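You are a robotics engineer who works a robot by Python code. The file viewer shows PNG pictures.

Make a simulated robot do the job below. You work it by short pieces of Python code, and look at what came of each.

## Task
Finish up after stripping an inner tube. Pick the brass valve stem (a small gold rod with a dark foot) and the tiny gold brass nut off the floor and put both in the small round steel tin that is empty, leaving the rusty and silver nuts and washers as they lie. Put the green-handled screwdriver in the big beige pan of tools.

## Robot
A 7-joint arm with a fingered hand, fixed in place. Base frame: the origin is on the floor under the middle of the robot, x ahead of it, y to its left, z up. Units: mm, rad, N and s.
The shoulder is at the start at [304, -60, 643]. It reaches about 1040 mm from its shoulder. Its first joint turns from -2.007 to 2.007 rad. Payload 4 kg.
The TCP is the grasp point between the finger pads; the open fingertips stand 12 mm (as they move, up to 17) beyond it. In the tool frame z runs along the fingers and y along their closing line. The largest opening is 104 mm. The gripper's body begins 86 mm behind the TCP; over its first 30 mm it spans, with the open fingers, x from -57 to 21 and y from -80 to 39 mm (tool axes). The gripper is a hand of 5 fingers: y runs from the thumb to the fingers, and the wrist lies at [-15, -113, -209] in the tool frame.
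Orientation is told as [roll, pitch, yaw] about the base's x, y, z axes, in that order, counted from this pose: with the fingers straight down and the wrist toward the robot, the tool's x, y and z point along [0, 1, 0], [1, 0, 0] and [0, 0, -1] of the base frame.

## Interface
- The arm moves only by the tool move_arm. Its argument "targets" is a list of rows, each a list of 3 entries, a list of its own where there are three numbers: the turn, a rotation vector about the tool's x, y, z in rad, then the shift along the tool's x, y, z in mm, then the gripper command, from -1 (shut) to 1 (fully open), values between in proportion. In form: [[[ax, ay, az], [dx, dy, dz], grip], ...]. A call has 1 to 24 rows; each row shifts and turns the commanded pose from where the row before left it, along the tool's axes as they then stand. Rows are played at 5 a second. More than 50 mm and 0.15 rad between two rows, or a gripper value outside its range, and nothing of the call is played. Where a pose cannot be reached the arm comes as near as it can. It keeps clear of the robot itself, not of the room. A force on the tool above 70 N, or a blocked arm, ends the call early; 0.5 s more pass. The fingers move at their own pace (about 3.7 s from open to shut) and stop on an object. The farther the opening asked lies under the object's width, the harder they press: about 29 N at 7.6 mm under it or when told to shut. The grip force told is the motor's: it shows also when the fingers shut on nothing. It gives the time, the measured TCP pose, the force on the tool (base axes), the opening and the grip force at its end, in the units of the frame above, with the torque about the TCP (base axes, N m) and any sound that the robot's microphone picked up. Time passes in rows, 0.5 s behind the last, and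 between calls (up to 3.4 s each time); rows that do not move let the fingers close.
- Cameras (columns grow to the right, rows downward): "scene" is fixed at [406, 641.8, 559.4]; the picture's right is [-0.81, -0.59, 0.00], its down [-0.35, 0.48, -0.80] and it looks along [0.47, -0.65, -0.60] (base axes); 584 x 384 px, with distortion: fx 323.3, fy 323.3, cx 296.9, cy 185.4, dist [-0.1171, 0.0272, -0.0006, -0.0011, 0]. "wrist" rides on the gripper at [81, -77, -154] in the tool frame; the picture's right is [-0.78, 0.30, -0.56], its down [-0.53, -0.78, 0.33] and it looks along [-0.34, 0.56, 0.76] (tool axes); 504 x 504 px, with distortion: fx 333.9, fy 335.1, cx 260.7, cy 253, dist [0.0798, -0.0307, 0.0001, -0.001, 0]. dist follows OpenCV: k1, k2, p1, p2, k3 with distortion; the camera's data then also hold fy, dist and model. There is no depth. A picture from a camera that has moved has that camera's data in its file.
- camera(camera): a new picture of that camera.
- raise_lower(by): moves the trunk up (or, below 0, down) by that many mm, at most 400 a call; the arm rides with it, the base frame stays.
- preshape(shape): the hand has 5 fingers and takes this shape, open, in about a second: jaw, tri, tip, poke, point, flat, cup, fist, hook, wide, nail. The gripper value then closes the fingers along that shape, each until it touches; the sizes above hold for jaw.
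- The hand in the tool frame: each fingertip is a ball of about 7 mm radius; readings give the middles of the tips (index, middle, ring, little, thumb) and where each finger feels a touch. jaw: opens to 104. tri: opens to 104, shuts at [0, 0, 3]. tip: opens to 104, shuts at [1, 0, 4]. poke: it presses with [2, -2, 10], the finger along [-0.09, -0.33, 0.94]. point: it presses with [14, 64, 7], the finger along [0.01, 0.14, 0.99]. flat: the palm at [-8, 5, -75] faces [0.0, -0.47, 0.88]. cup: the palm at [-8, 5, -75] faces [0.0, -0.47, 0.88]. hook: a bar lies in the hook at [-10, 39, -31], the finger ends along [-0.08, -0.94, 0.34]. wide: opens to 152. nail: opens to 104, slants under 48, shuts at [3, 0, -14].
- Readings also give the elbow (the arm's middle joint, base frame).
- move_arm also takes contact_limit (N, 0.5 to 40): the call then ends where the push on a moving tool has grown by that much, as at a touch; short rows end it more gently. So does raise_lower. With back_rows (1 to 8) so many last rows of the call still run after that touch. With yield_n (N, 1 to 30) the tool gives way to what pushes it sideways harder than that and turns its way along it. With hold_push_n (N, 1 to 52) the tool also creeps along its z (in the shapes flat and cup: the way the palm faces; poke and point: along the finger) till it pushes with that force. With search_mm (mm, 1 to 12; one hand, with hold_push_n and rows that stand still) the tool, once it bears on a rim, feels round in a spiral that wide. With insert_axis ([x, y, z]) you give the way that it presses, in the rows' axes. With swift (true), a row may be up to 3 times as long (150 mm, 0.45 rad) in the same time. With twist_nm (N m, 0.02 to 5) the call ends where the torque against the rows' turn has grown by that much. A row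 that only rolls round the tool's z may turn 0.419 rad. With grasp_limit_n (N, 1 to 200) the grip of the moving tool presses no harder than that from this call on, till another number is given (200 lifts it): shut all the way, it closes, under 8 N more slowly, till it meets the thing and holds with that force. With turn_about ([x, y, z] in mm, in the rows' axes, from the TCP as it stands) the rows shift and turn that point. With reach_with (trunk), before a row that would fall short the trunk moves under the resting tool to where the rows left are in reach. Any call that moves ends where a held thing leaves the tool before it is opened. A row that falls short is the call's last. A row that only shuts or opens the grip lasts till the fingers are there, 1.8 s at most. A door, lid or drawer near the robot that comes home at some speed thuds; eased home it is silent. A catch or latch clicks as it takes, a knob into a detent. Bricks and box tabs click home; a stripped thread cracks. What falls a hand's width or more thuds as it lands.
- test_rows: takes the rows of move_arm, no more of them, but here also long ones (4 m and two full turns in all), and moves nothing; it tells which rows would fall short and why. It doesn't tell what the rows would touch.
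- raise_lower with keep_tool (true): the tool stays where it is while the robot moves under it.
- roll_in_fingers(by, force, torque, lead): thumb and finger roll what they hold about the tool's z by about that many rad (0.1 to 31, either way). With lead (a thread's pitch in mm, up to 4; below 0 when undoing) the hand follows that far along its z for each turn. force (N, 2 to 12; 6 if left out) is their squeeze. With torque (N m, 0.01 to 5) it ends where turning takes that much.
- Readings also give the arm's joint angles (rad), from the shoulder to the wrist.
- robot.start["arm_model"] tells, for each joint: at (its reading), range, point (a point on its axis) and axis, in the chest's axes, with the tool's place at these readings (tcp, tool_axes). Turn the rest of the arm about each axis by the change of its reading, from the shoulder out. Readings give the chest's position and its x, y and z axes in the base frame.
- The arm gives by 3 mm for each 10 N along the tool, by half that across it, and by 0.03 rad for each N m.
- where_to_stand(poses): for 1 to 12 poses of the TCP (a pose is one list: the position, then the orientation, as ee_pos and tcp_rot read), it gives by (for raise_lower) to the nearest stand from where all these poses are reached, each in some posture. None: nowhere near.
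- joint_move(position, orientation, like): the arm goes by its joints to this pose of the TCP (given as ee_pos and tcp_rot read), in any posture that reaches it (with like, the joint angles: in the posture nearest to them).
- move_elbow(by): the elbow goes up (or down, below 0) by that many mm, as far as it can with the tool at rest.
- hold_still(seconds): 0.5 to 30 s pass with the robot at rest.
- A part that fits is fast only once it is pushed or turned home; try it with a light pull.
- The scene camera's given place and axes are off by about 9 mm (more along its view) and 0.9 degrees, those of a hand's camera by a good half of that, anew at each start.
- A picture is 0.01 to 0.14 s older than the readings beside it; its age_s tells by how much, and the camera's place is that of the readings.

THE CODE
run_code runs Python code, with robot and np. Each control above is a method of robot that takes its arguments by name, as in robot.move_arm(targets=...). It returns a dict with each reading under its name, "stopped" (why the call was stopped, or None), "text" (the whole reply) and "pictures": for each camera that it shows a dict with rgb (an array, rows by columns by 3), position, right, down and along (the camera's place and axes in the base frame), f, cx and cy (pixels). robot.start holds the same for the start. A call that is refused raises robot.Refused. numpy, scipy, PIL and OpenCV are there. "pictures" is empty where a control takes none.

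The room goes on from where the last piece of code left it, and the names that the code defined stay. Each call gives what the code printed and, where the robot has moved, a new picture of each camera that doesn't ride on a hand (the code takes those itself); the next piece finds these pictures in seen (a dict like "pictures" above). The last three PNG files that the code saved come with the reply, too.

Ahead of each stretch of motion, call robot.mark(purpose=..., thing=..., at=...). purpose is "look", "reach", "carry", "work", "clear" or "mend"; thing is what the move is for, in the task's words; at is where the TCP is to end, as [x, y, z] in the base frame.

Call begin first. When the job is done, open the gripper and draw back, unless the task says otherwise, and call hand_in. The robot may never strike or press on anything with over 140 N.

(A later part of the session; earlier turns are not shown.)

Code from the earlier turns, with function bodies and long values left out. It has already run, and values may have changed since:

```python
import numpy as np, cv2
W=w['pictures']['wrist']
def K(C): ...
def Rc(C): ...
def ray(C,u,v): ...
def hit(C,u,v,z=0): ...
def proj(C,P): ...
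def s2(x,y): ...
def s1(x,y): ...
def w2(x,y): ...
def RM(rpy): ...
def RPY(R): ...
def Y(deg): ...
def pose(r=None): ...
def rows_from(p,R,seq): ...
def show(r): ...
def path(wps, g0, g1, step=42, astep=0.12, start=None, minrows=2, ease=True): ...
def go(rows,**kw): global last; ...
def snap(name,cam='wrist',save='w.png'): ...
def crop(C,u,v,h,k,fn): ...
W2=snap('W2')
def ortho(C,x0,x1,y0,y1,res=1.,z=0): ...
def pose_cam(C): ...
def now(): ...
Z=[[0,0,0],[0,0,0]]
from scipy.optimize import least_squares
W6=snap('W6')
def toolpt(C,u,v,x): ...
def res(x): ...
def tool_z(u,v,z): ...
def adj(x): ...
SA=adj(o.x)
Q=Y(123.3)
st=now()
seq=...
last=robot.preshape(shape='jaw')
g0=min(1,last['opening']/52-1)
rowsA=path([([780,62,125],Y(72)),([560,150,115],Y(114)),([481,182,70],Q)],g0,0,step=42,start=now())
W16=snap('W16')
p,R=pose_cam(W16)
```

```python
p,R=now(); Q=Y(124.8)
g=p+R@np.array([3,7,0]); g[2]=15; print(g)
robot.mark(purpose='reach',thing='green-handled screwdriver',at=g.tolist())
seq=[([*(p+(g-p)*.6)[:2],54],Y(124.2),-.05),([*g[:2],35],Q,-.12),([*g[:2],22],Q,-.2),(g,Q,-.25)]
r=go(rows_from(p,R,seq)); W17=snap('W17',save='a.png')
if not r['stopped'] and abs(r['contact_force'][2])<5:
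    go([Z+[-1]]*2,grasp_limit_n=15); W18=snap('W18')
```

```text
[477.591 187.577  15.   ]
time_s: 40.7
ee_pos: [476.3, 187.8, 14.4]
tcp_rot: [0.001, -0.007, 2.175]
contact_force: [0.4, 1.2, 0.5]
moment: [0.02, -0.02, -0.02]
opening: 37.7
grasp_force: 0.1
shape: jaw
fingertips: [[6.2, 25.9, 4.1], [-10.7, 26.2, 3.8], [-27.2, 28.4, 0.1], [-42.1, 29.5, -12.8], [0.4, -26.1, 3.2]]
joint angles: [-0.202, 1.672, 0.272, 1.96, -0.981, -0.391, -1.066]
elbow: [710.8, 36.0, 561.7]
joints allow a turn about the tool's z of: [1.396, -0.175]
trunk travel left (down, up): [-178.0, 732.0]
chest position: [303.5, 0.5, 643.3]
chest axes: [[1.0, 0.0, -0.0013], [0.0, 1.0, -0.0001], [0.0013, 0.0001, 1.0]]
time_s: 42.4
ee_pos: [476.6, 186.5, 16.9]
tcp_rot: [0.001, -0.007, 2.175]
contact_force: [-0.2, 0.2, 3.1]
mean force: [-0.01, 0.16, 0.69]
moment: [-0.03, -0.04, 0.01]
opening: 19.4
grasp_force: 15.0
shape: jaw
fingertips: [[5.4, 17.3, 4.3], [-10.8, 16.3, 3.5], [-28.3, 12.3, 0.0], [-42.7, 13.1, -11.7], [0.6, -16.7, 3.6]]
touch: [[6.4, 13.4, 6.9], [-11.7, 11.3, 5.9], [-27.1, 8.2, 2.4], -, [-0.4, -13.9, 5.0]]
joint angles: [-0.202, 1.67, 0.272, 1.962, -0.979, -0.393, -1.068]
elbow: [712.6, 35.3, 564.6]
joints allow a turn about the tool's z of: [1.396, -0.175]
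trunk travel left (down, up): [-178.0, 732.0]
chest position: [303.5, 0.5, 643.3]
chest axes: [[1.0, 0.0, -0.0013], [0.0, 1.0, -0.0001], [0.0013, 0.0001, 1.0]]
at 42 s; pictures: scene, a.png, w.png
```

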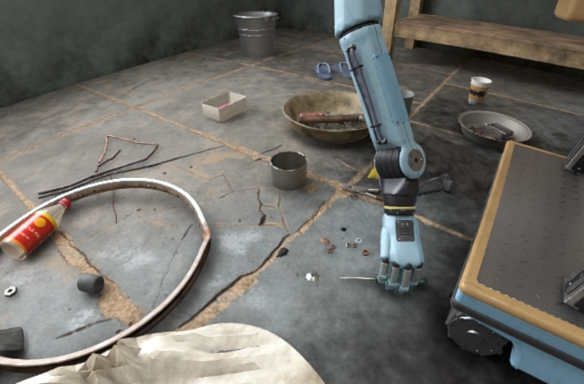

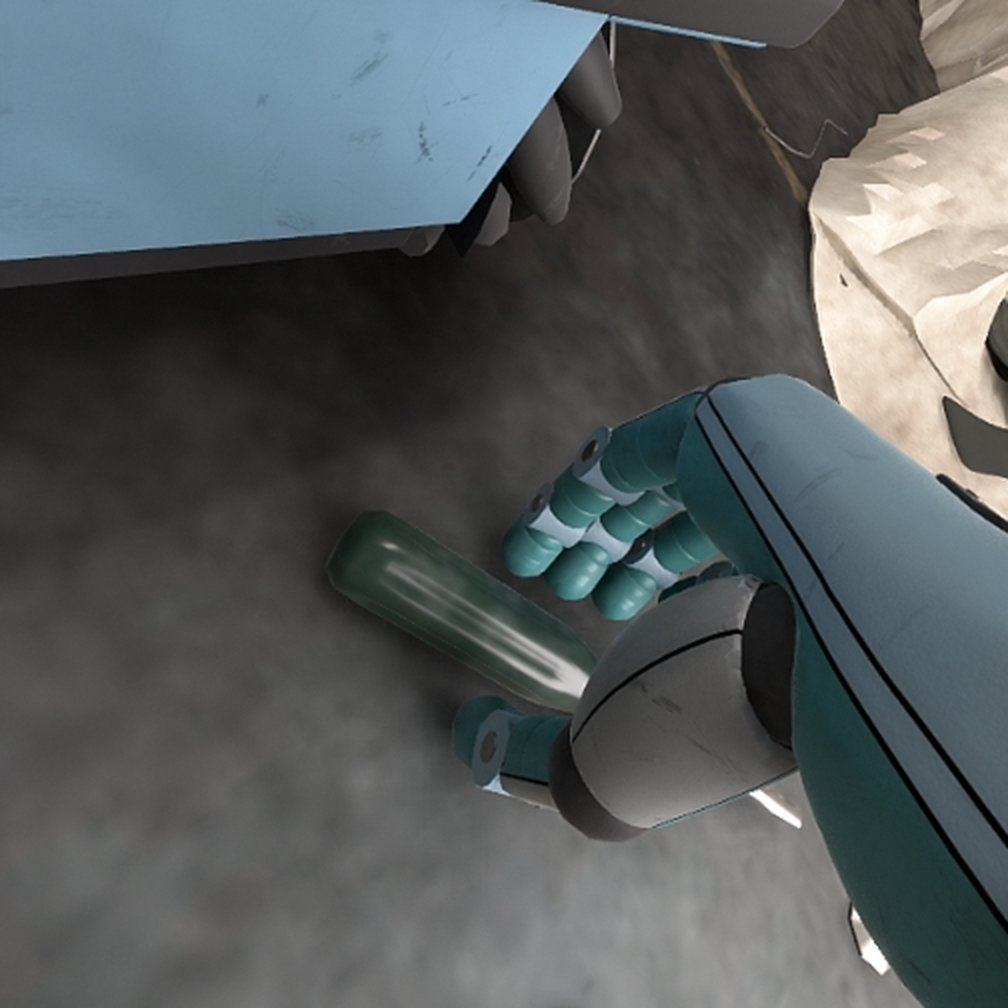

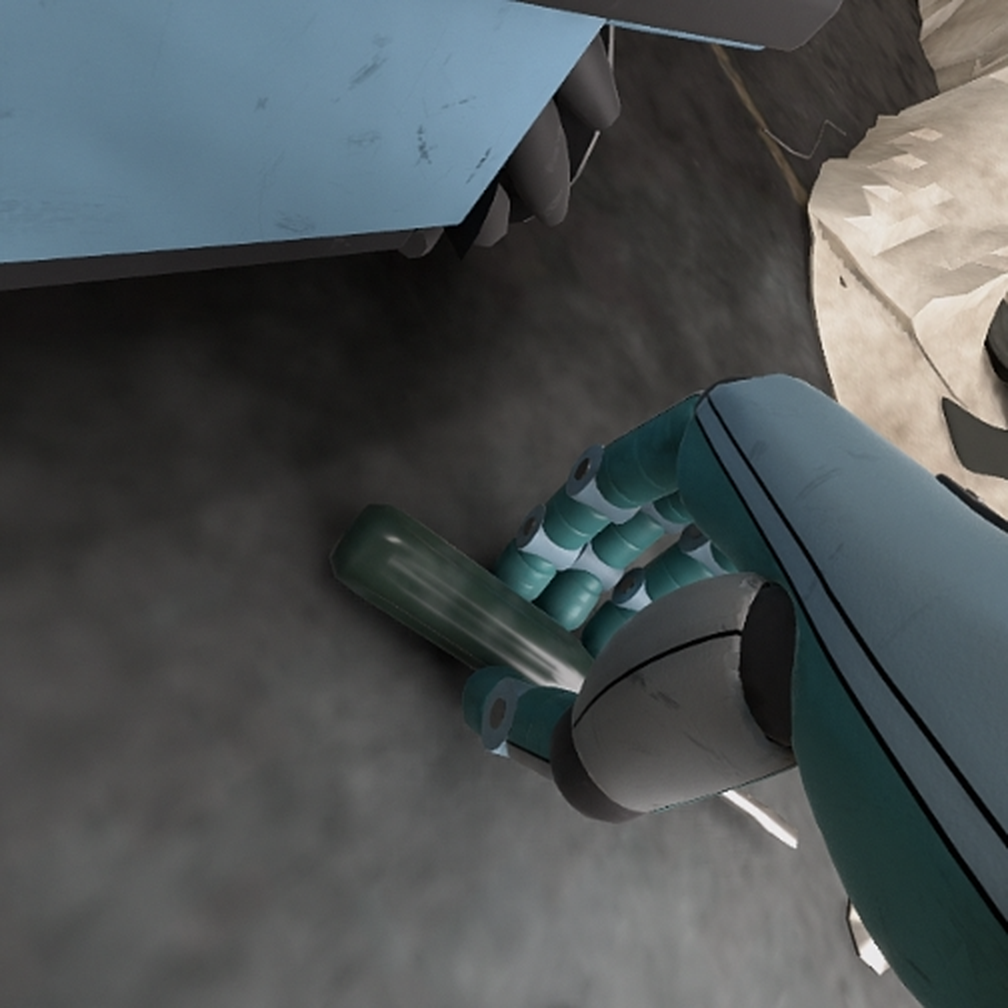

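```python
robot.mark(purpose='carry',thing='green-handled screwdriver',at=[950,-311,36])
r=go([[[0,0,0],[0,0,-8],-1],[[0,0,0],[0,0,-18],-1],[[0,0,0],[0,0,-24],-1]])
W19=snap('W19',save='a.png')
print(tool_z(*w2(345,537),3),tool_z(*w2(793,842),5))
if not r['stopped'] and r['opening']>15:
    rows=path([([515,155,125],Y(108)),([610,60,160],Y(70)),([780,-130,165],Y(10)),([915,-275,135],Y(-38)),([948,-309,95],Y(-52))],-1,-1,step=45,astep=.145,start=now()); print(len(rows))
    t=robot.test_rows(targets=rows); print(t['text'])
    if 'every row is in reach' in t['text']:
        go(rows); W20=snap('W20')
```

```text
time_s: 43.5
ee_pos: [476.8, 186.2, 65.0]
tcp_rot: [-0.001, -0.005, 2.175]
contact_force: [-0.3, 1.0, 0.2]
moment: [0.02, 0.05, -0.01]
opening: 9.1
grasp_force: 0.1
shape: jaw
fingertips: [[6.5, 9.8, 4.0], [-10.9, 11.2, 4.4], [-28.8, 9.6, 0.3], [-42.3, 7.9, -12.1], [0.2, -11.3, 2.5]]
joint angles: [-0.216, 1.557, 0.272, 2.086, -0.93, -0.419, -1.077]
elbow: [714.7, 42.7, 614.0]
joints allow a turn about the tool's z of: [1.745, -4.712]
trunk travel left (down, up): [-179.0, 731.0]
chest position: [303.5, 0.5, 643.2]
chest axes: [[1.0, 0.0, -0.0013], [0.0, 1.0, -0.0001], [0.0013, 0.0001, 1.0]]
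stopped in row 3: the held thing left the tool; the commanded pose is now the measured one
[54.579 -1.078  3.   ] [-122.752   -9.934    5.   ]
at 44 s; pictures: scene, a.png
```

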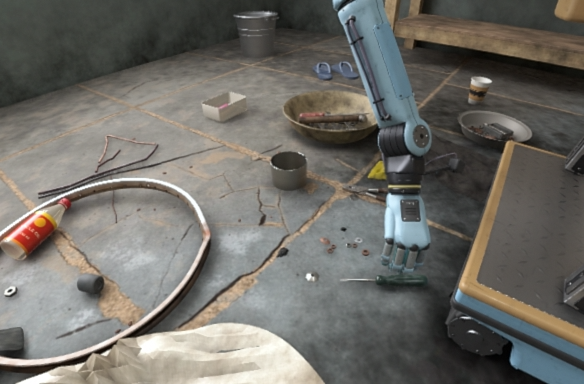

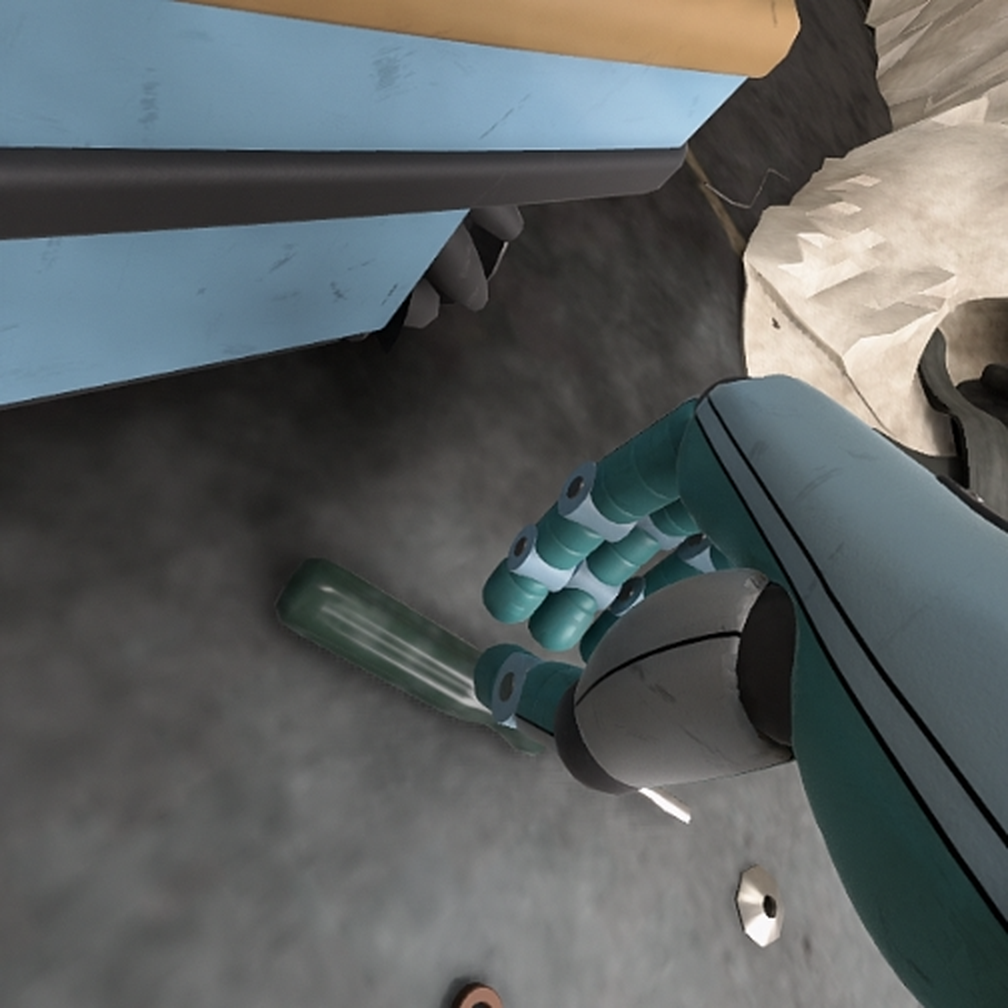

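```python
W19=snap('W19',save=None); f=crop(W19,200,325,80,7,'a.png')
p,R=pose_cam(W19); print(p,RPY(R))
for n,uv in [('butt',(287,586)),('tip',(688,819)),('e1',(350,572)),('e2',(316,641)),('e3',(450,632)),('e4',(416,701))]:
    q=hit(W19,*w2(*uv),11); print(n,q,R.T@(q-p))
C=snap('S3','scene',None); f2=crop(C,385,278,50,12,'b.png')
def tri(obs):
    A=np.zeros((3,3)); b=np.zeros(3)
    for C,u in obs:
        d=ray(C,*u); M=np.eye(3)-np.outer(d,d); A+=M; b+=M@C['position']
    return np.linalg.solve(A,b)
print('tip',tri([(SA,s2(632,984)),(W6,w2(9,74)),(W17,w2(800,822))]))
print('butt',tri([(SA,s2(1243,980)),(W16,w2(274,570)),(W17,w2(342,542))]))
print('neck',tri([(SA,s2(885,978)),(W16,w2(545,711))]))
```

```text
[476.701 186.736  65.22 ] [0.    0.001 2.177]
butt [432.446 155.532  11.   ] [54.146 -0.403 54.223]
tip [581.059 255.02   11.   ] [-124.672   -3.246   54.218]
e1 [436.778 175.828  11.   ] [39.026 13.814 54.21 ]
e2 [451.62  155.739  11.   ] [ 38.265 -11.152  54.232]
e3 [470.725 198.57   11.   ] [-1.829 13.178 54.209]
e4 [484.064 175.755  11.   ] [  0.198 -13.173  54.232]
tip [580.087 253.042  10.995]
butt [431.266 152.802  12.716]
neck [518.173 213.34   16.439]
at 44 s; pictures: a.png, b.png
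```

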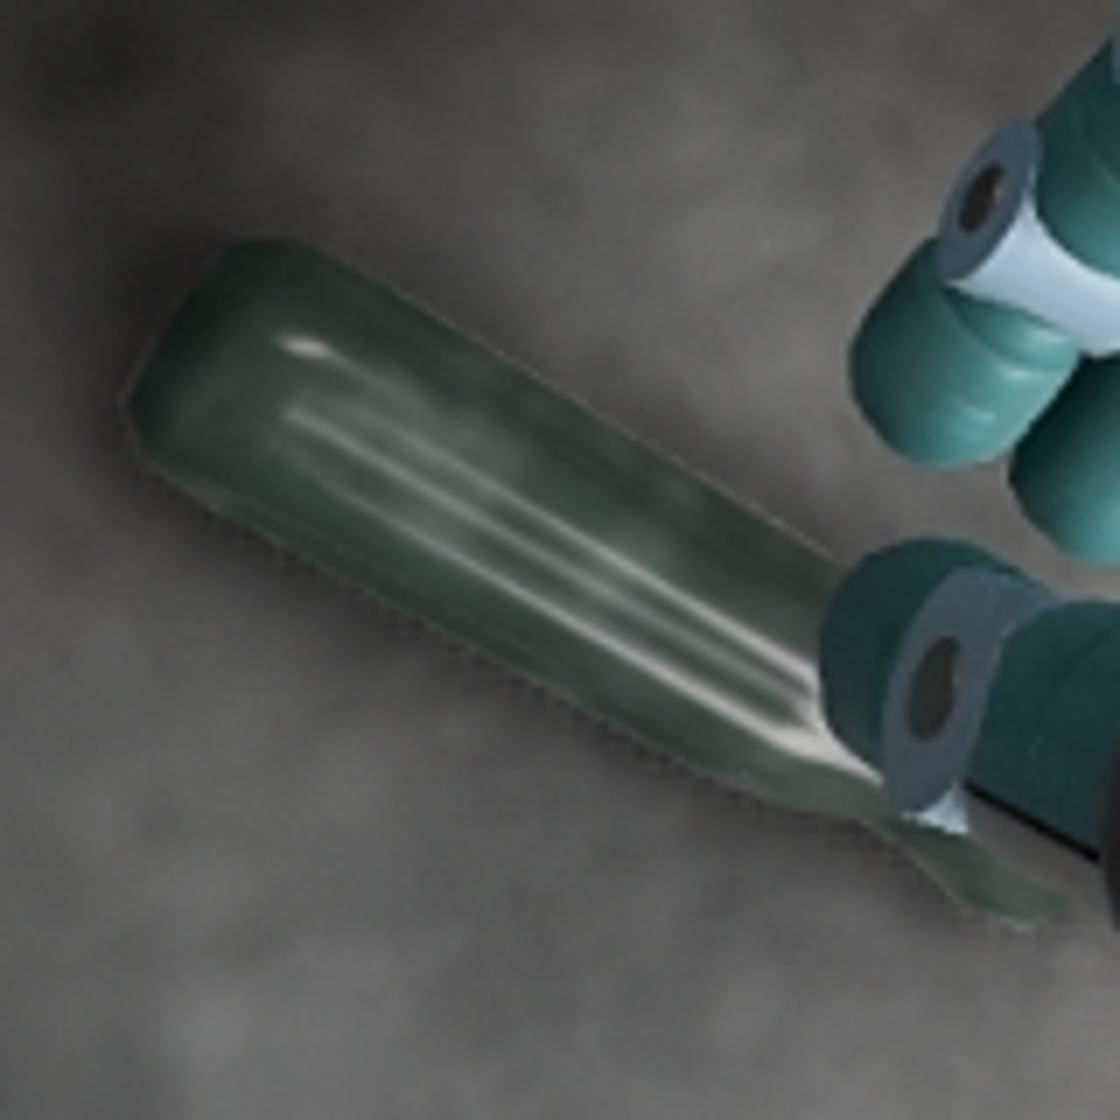

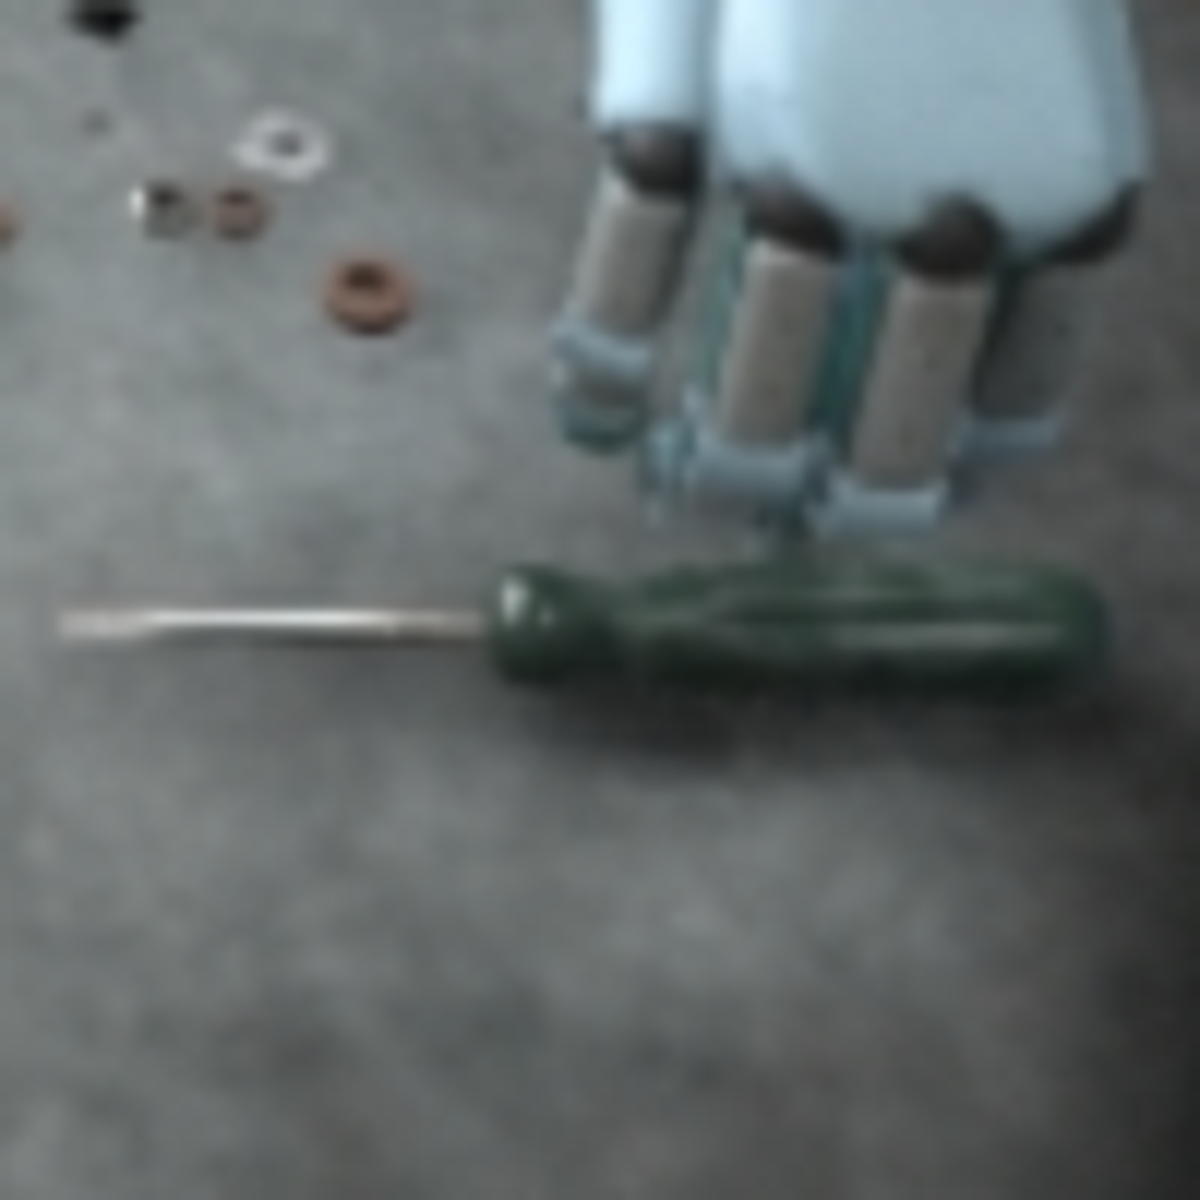

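```python
robot.mark(purpose='mend',thing='green-handled screwdriver',at=[476.5,187,10.5])
rows=[[[0,0,0],[0,dy,dz],-.22] for dy,dz in [(0,3),(.5,5),(0,7),(0,9),(0,12),(0,11)]]
go(rows)
go([[[0,0,0],[0,0,2],-.22]]*5,contact_limit=2)
W21=snap('W21')
```

```text
time_s: 45.5
ee_pos: [476.5, 188.0, 17.3]
tcp_rot: [0.001, -0.007, 2.175]
contact_force: [0.7, 0.3, 0.1]
moment: [0.01, 0.02, -0.05]
opening: 38.9
grasp_force: 0.1
shape: jaw
fingertips: [[5.9, 26.6, 3.5], [-11.4, 26.7, 4.1], [-26.5, 27.2, 0.2], [-42.0, 28.6, -12.7], [-0.5, -27.7, 2.6]]
joint angles: [-0.202, 1.667, 0.272, 1.963, -0.984, -0.391, -1.059]
elbow: [709.7, 34.6, 564.7]
joints allow a turn about the tool's z of: [1.396, -0.175]
trunk travel left (down, up): [-179.0, 731.0]
chest position: [303.5, 0.5, 643.3]
chest axes: [[1.0, 0.0, -0.0013], [0.0, 1.0, -0.0001], [0.0013, 0.0001, 1.0]]
time_s: 47.1
ee_pos: [477.7, 189.1, 11.9]
tcp_rot: [0.001, -0.005, 2.175]
contact_force: [-0.6, 0.8, 0.7]
moment: [-0.03, -0.01, -0.01]
opening: 39.2
grasp_force: 0.1
shape: jaw
fingertips: [[5.9, 26.6, 3.5], [-11.4, 26.7, 4.1], [-26.5, 27.2, 0.2], [-42.0, 28.6, -12.7], [-0.5, -27.7, 2.6]]
joint angles: [-0.204, 1.679, 0.272, 1.948, -0.99, -0.389, -1.058]
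elbow: [707.8, 37.8, 560.1]
joints allow a turn about the tool's z of: [1.396, -0.175]
trunk travel left (down, up): [-179.0, 731.0]
chest position: [303.5, 0.5, 643.2]
chest axes: [[1.0, 0.0, -0.0013], [0.0, 1.0, -0.0001], [0.0013, 0.0001, 1.0]]
stopped in row 5: the force on the tool changed by as much as was asked; the commanded pose now lies on the row's line, as far along as the tool got
at 47 s; pictures: scene, w.png
```

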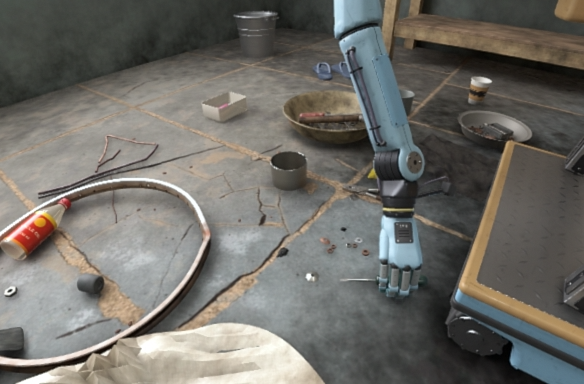

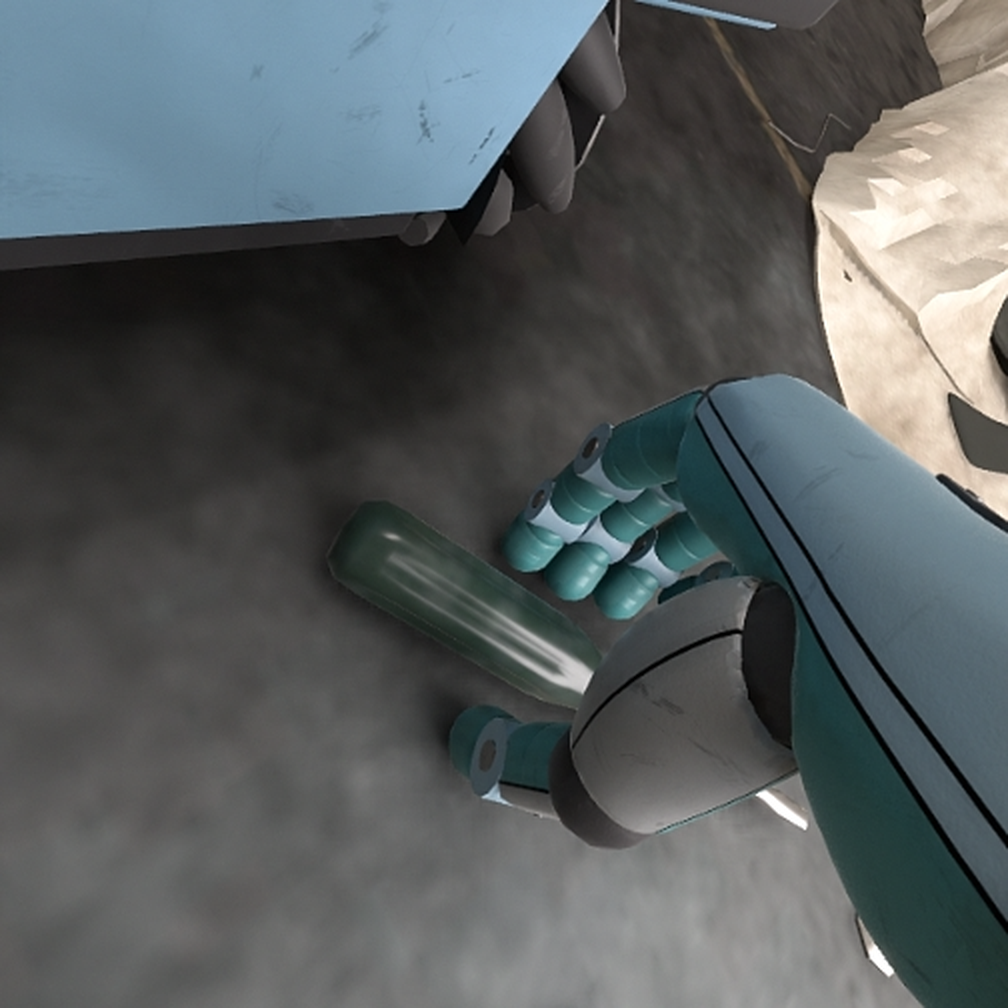

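```python
go([Z+[-1]]*3,grasp_limit_n=12); W22=snap('W22')
```

```text
time_s: 48.9
ee_pos: [477.8, 189.3, 12.2]
tcp_rot: [0.001, -0.007, 2.175]
contact_force: [0.9, 0.5, 2.2]
mean force: [0.29, -0.22, 0.8]
moment: [0.0, 0.02, 0.03]
opening: 16.3
grasp_force: 11.8
shape: jaw
fingertips: [[6.2, 13.9, 4.6], [-12.0, 15.6, 3.0], [-27.7, 13.7, -0.5], [-42.8, 11.3, -11.6], [0.8, -18.6, 3.0]]
touch: [[7.1, 12.0, 3.9], [-11.0, 11.3, 1.8], [-27.4, 7.9, 1.9], -, [-0.1, -13.5, 0.3]]
joint angles: [-0.202, 1.679, 0.274, 1.948, -0.991, -0.387, -1.056]
elbow: [707.8, 37.8, 560.1]
joints allow a turn about the tool's z of: [1.396, -0.175]
trunk travel left (down, up): [-179.0, 731.0]
chest position: [303.5, 0.5, 643.3]
chest axes: [[1.0, 0.0, -0.0013], [0.0, 1.0, -0.0001], [0.0013, 0.0001, 1.0]]
at 49 s; pictures: scene, w.png
```

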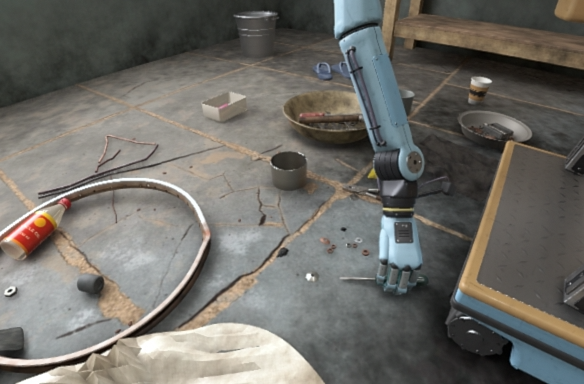

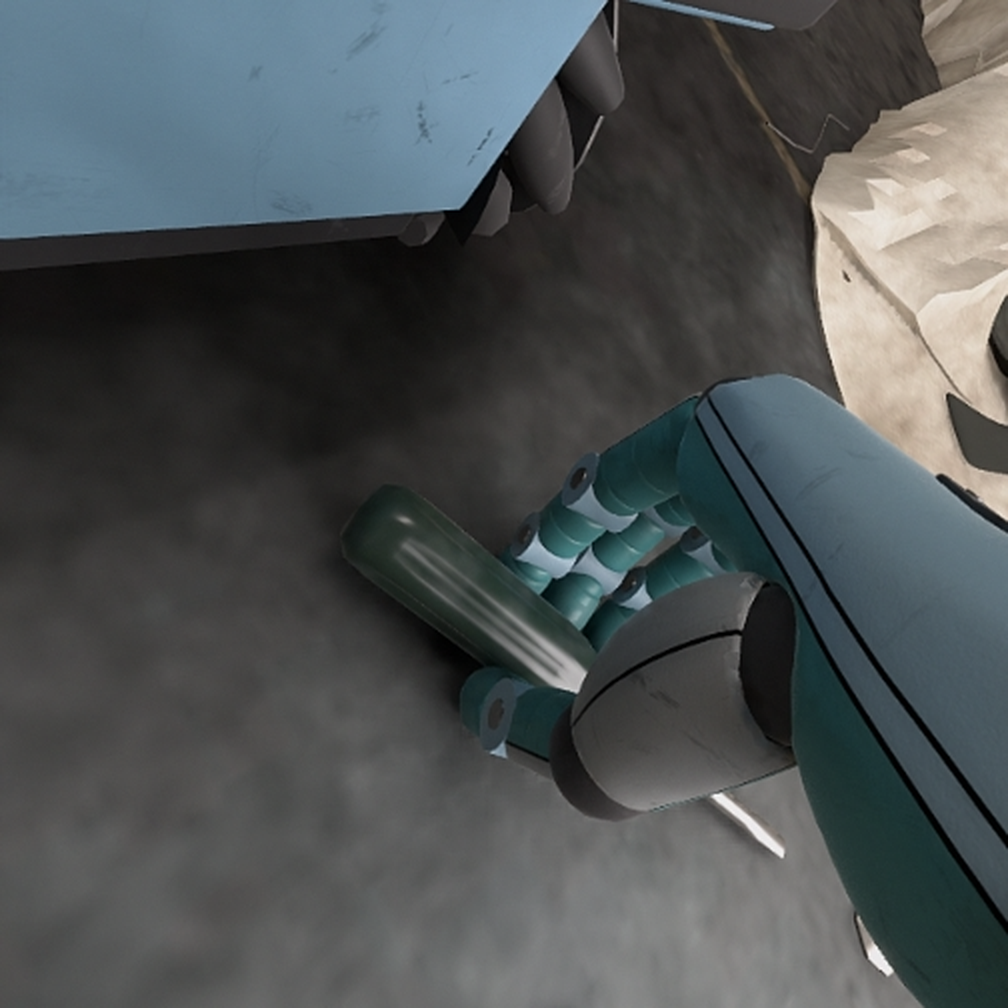

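```python
robot.mark(purpose='carry',thing='green-handled screwdriver',at=[950,-311,34])
r=go([[[0,0,0],[0,0,-d],-1] for d in (5,8,10,12)])
W23=snap('W23'); C=snap('S4','scene',None); f2=crop(C,385,268,50,10,'b.png')
```

```text
time_s: 50.3
ee_pos: [476.0, 188.1, 45.2]
tcp_rot: [0.001, -0.007, 2.175]
contact_force: [-0.5, -0.5, -0.4]
moment: [0.01, 0.04, 0.0]
opening: 16.7
grasp_force: 12.0
shape: jaw
fingertips: [[6.0, 14.1, 4.4], [-11.7, 15.1, 3.9], [-26.0, 13.4, 0.2], [-42.8, 11.3, -11.6], [0.2, -18.4, 2.7]]
touch: [[6.5, 10.5, 1.1], [-11.1, 9.7, 1.4], [-27.7, 8.4, 1.0], -, [0.4, -13.9, 0.2]]
joint angles: [-0.216, 1.602, 0.269, 2.037, -0.951, -0.414, -1.068]
elbow: [711.8, 41.5, 594.1]
joints allow a turn about the tool's z of: [1.571, -4.712]
trunk travel left (down, up): [-179.0, 731.0]
chest position: [303.5, 0.5, 643.2]
chest axes: [[1.0, 0.0, -0.0014], [0.0, 1.0, -0.0001], [0.0014, 0.0001, 1.0]]
at 50 s; pictures: scene, w.png, b.png
```

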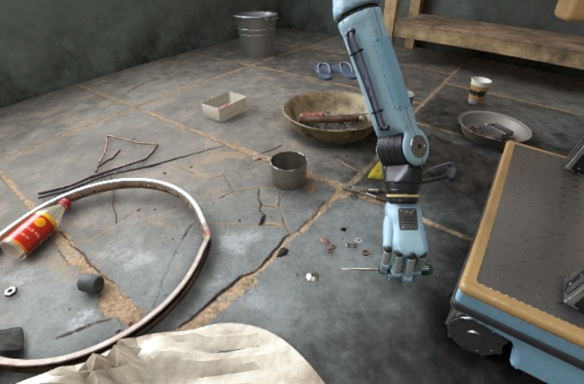

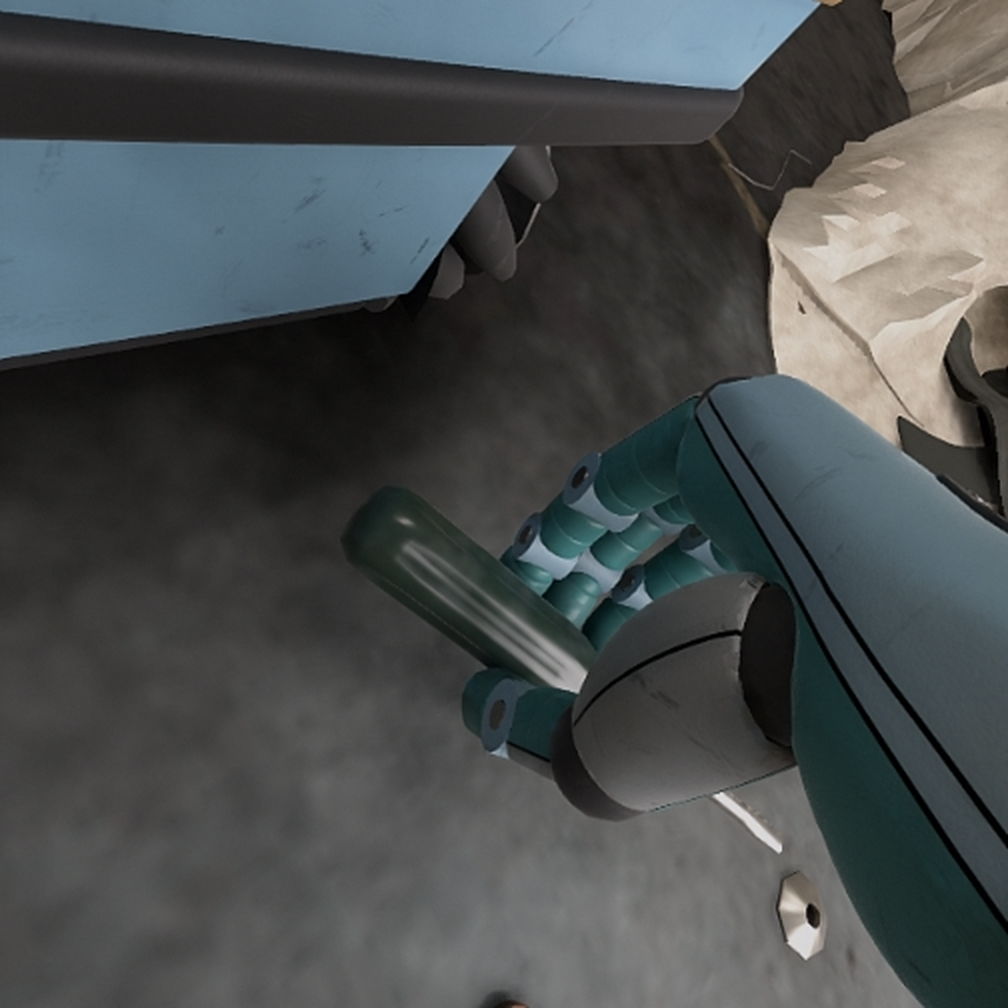

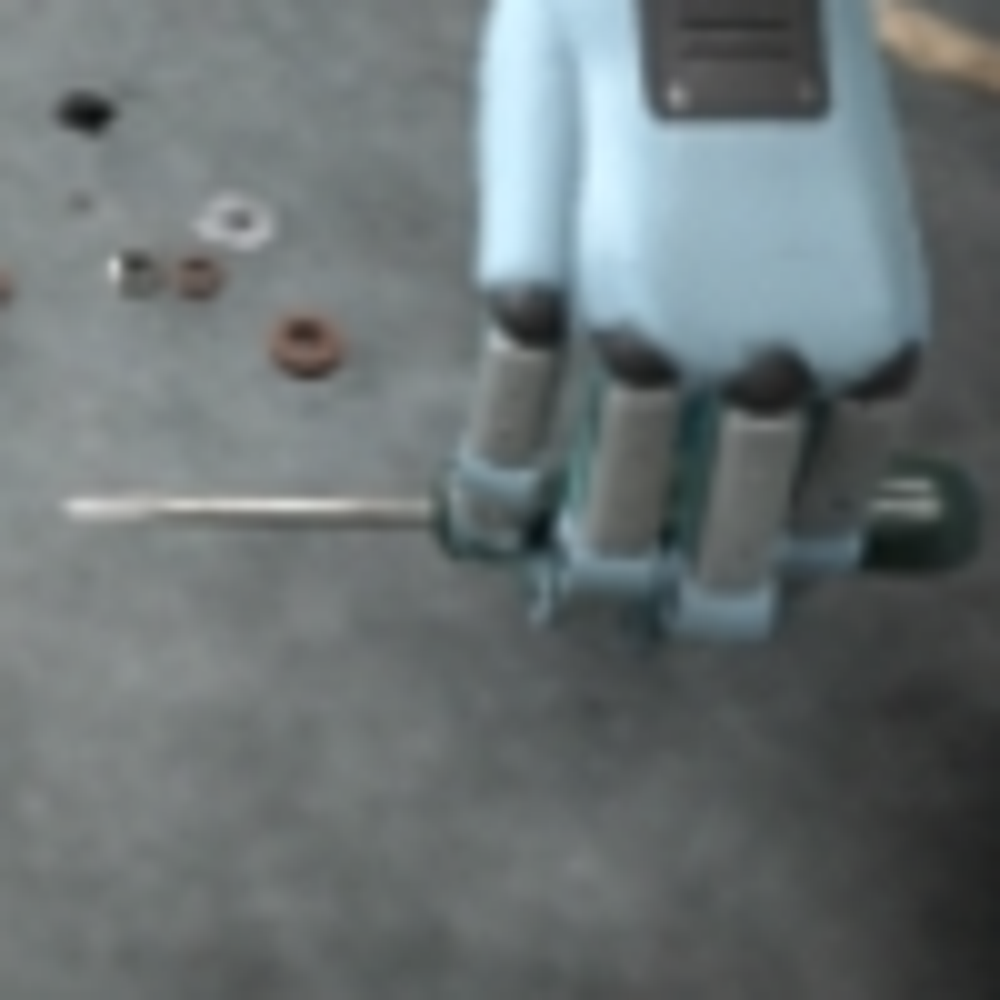

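```python
p,R=pose_cam(W23)
bt=R.T@(tri([(SA,f2(985,515)),(W23,w2(358,516))])-p); tp=R.T@(tri([(SA,f2(62,508)),(W23,w2(780,849))])-p); print(bt,tp)
rows=path([([515,155,115],Y(109)),([610,60,155],Y(70)),([780,-130,160],Y(10)),([915,-275,135],Y(-38)),([948,-309,95],Y(-52))],-1,-1,step=45,astep=.145,start=now()); print(len(rows))
t=robot.test_rows(targets=rows[:24]); print(t['text'])
if len(rows)<=24 and 'every row is in reach' in t['text']:
    go(rows); W24=snap('W24')
```

```text
[58.527  2.675 -5.941] [-120.608  -12.291    8.937]
23
every row is in reach
fingertips at the last pose, as now bent (base frame): [[960.0, -316.0, 91.0], [947.0, -327.0, 92.0], [933.0, -335.0, 95.0], [919.0, -344.0, 107.0], [936.0, -294.0, 92.0]]
time_s: 56.4
ee_pos: [949.2, -307.7, 96.5]
tcp_rot: [0.004, -0.001, -0.906]
contact_force: [-0.3, 0.3, -0.7]
moment: [0.02, 0.01, 0.0]
opening: 2.4
grasp_force: 8.8
shape: jaw
fingertips: [[6.3, 5.8, 4.5], [-11.8, 6.3, 3.8], [-26.7, 11.1, -1.9], [-41.0, 4.3, -12.5], [-1.4, -10.5, 3.5]]
touch: [[7.6, 12.2, -24.0], -, [-25.9, 5.2, -3.8], -, [-2.5, -12.6, -17.9]]
joint angles: [0.25, 1.466, -0.059, 1.346, 1.023, -0.377, -0.412]
elbow: [715.2, -169.2, 651.3]
joints allow a turn about the tool's z of: [0.0, -1.92]
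trunk travel left (down, up): [-179.0, 731.0]
chest position: [303.6, 0.0, 643.4]
chest axes: [[1.0, 0.0, -0.0016], [0.0, 1.0, 0.0006], [0.0016, -0.0006, 1.0]]
at 56 s; pictures: scene, w.png
```

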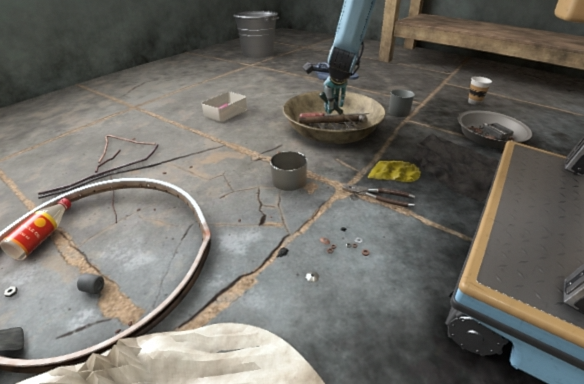

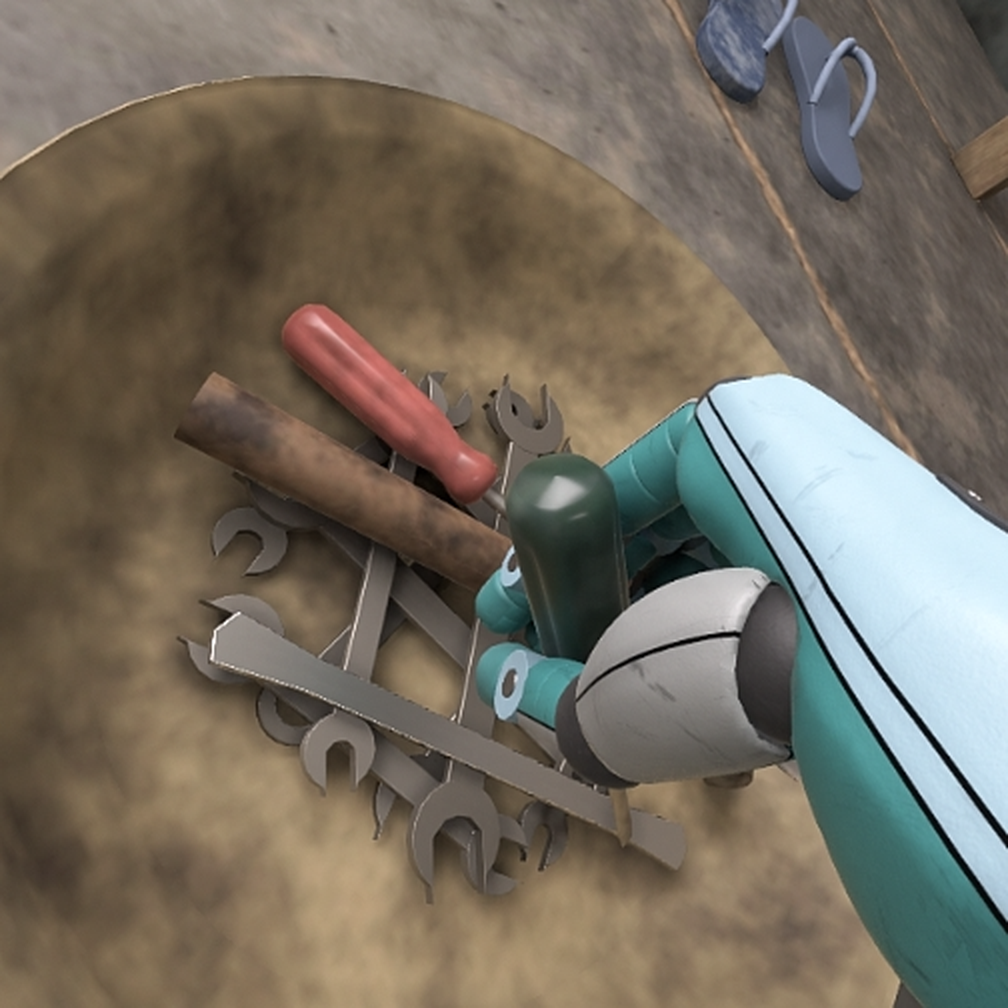

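```python
W25=snap('W25',save=None); f=crop(W25,295,330,110,5,'a.png')
ims=[robot.camera(camera='scene')['pictures']['scene'] for _ in range(6)]
C=dict(ims[0]); C['rgb']=np.clip(255*(np.mean([i['rgb'] for i in ims],0)/255)**.7,0,255).astype('u1'); f2=crop(C,335,102,36,15,'b.png')
p,R=pose_cam(W25); print(p)
# axis from handle width
for a,b in [((507,515),(619,505)),((527,590),(627,580))]:
    ra,rb=ray(W25,*w2(*a)),ray(W25,*w2(*b)); ang=np.arccos(ra@rb); m=(ra+rb)/np.linalg.norm(ra+rb)
    print(R.T@(W25['position']+m*11.5/np.sin(ang/2)-p))
for z in (40,50,60,70,80): 
    t=tool_z(*w2(625,845),z); print(t,p+R@t,proj(SA,p+R@t))
print('lever end',tri([(W,w2(384,307)),(W25,w2(222,632))]),'lever tip',tri([(W,w2(448,542)),(W25,w2(681,850))]))
print('wrench',tri([(W,w2(378,369)),(W25,w2(340,758))]),tri([(W,w2(376,425)),(W25,w2(455,840))]),'hammer end',tri([(W,w2(441,260)),(W25,w2(195,405))]))
```

```text
[ 949.251 -305.643   96.772]
[ 27.867   2.038 -53.154]
[  9.816  -0.923 -37.185]
[-84.097 -26.508  40.   ] [ 866.821 -336.525   56.441] [[352.722 121.9  ]]
[-92.637 -23.916  50.   ] [ 861.726 -343.792   46.397] [[354.677 124.104]]
[-101.176  -21.324   60.   ] [ 856.632 -351.058   36.353] [[356.603 126.277]]
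[-109.715  -18.732   70.   ] [ 851.537 -358.325   26.309] [[358.501 128.422]]
[-118.255  -16.14    80.   ] [ 846.443 -365.592   16.265] [[360.372 130.537]]
lever end [ 987.315 -252.929   28.132] lever tip [ 833.78  -383.792   25.868]
wrench [ 935.668 -273.568   21.416] [ 891.237 -296.174   20.711] hammer end [1054.513 -268.935   44.973]
at 56 s; pictures: a.png, b.png
```

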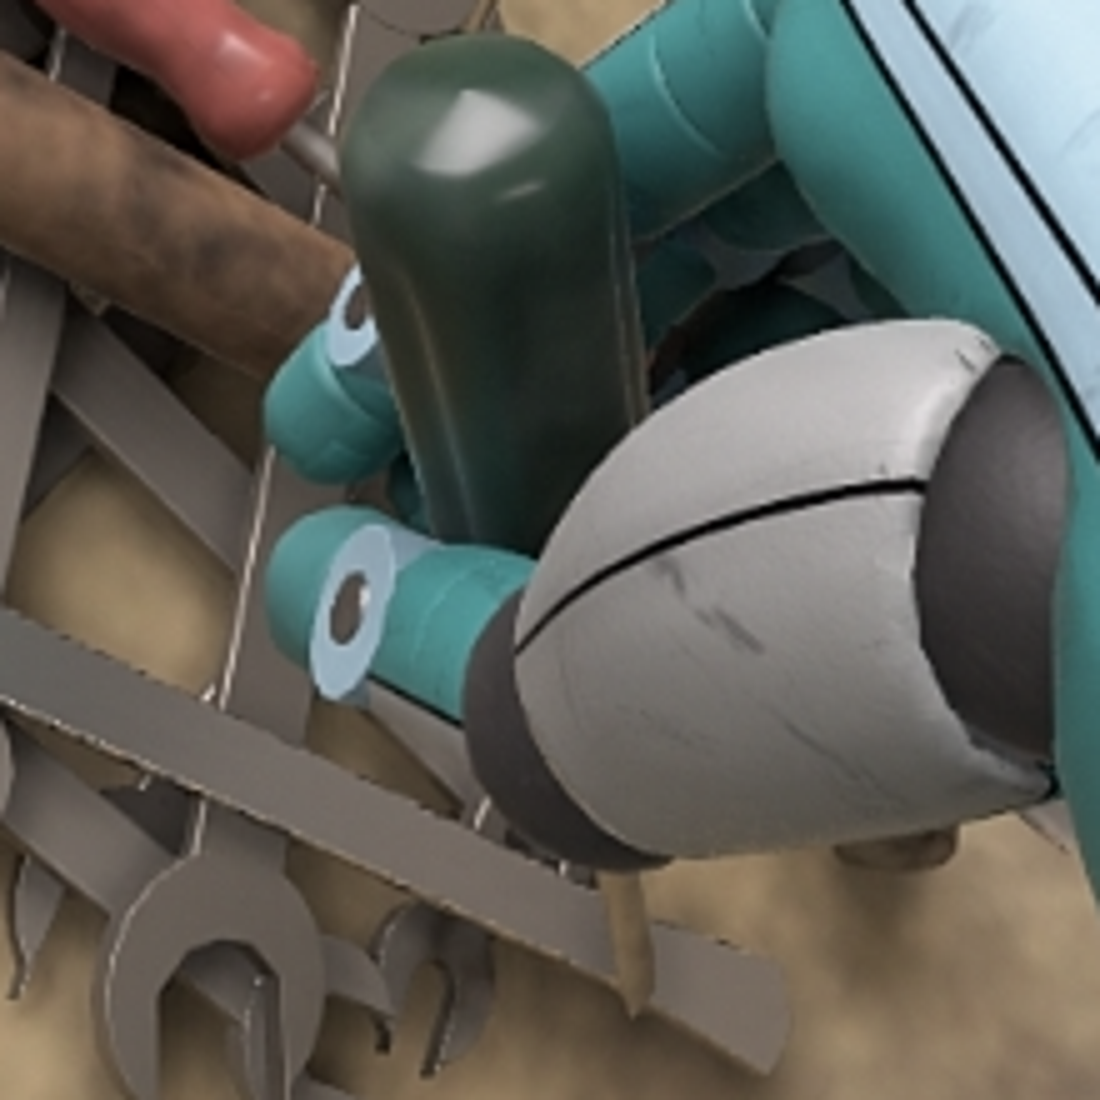

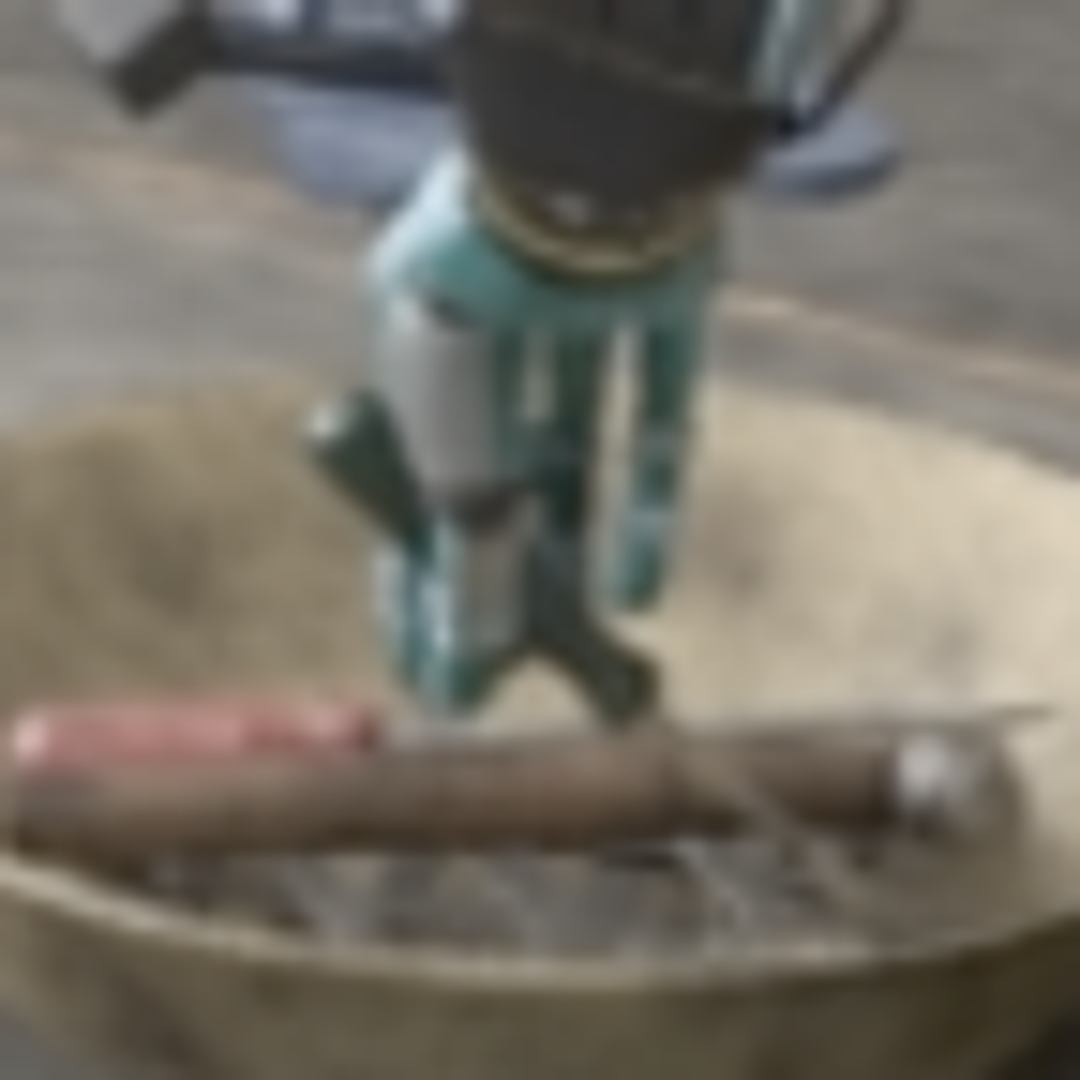

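```python
p,R=pose_cam(W25)
tp=R.T@(tri([(SA,f2(868,915)),(W25,f(637,1015))])-p); bt=R.T@(tri([(SA,f2(328,410)),(W25,f(478,120))])-p); print(tp,bt,np.linalg.norm(tp-bt))
for n,C,uv,x in [('DIP39',W21,(539,498),14),('PIP39',W21,(590,447),14),('thIP39',W21,(486,755),10),('DIP2',W25,(512,567),14),('thIP2',W25,(508,682),9)]: print(n,toolpt(C,*w2(*uv),x))
def ldist(C,u,a,b):
    d=ray(C,*u); n=np.cross(d,b-a); return abs((C['position']-a)@n)/np.linalg.norm(n)
fw=lambda x,y:(145+(x+.5)/6-.5,110+(y+.5)/6-.5)
obs=[(W25,w2(*u)) for u in [(230,381),(190,443),(370,462),(335,520),(505,535),(470,589)]]+[(W,fw(*u)) for u in [(425,170),(505,150),(495,400),(577,380),(562,620),(622,530)]]+[(SA,f2(*u)) for u in [(300,853),(560,848),(560,735),(820,830)]]
o=least_squares(lambda x:[ldist(C,u,np.array([900,x[0],x[1]]),np.array([1050,x[2],x[3]]))-x[4] for C,u in obs],[-412,38,-273,43,14]); print(o.x,o.fun)
ha,hb,hr=np.array([900,*o.x[:2]]),np.array([1050,*o.x[2:4]]),o.x[4]
nn=np.array([.649,-.760,0]); tt=np.array([.760,.649,0]); print(ha@nn,hb@nn)
```

```text
[-100.733  -21.689   60.468] [ 32.863   1.911 -58.717] 180.5824152014178
DIP39 [ 14.     36.955 -10.693]
PIP39 [ 14.     46.111 -30.478]
thIP39 [ 10.    -37.622 -21.295]
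DIP2 [14.    13.037 -9.493]
thIP2 [  9.    -19.735 -18.592]
[-416.667   34.408 -277.283   39.477   12.332] [-1.247 -0.088 -1.611  0.66  -0.19   0.338 -1.783  0.991 -1.197  0.598 -0.706 -0.179  1.195  2.096  1.558 -0.436]
900.7665592245331 892.185138793838
at 56 s; pictures: none, as the robot has not moved
```

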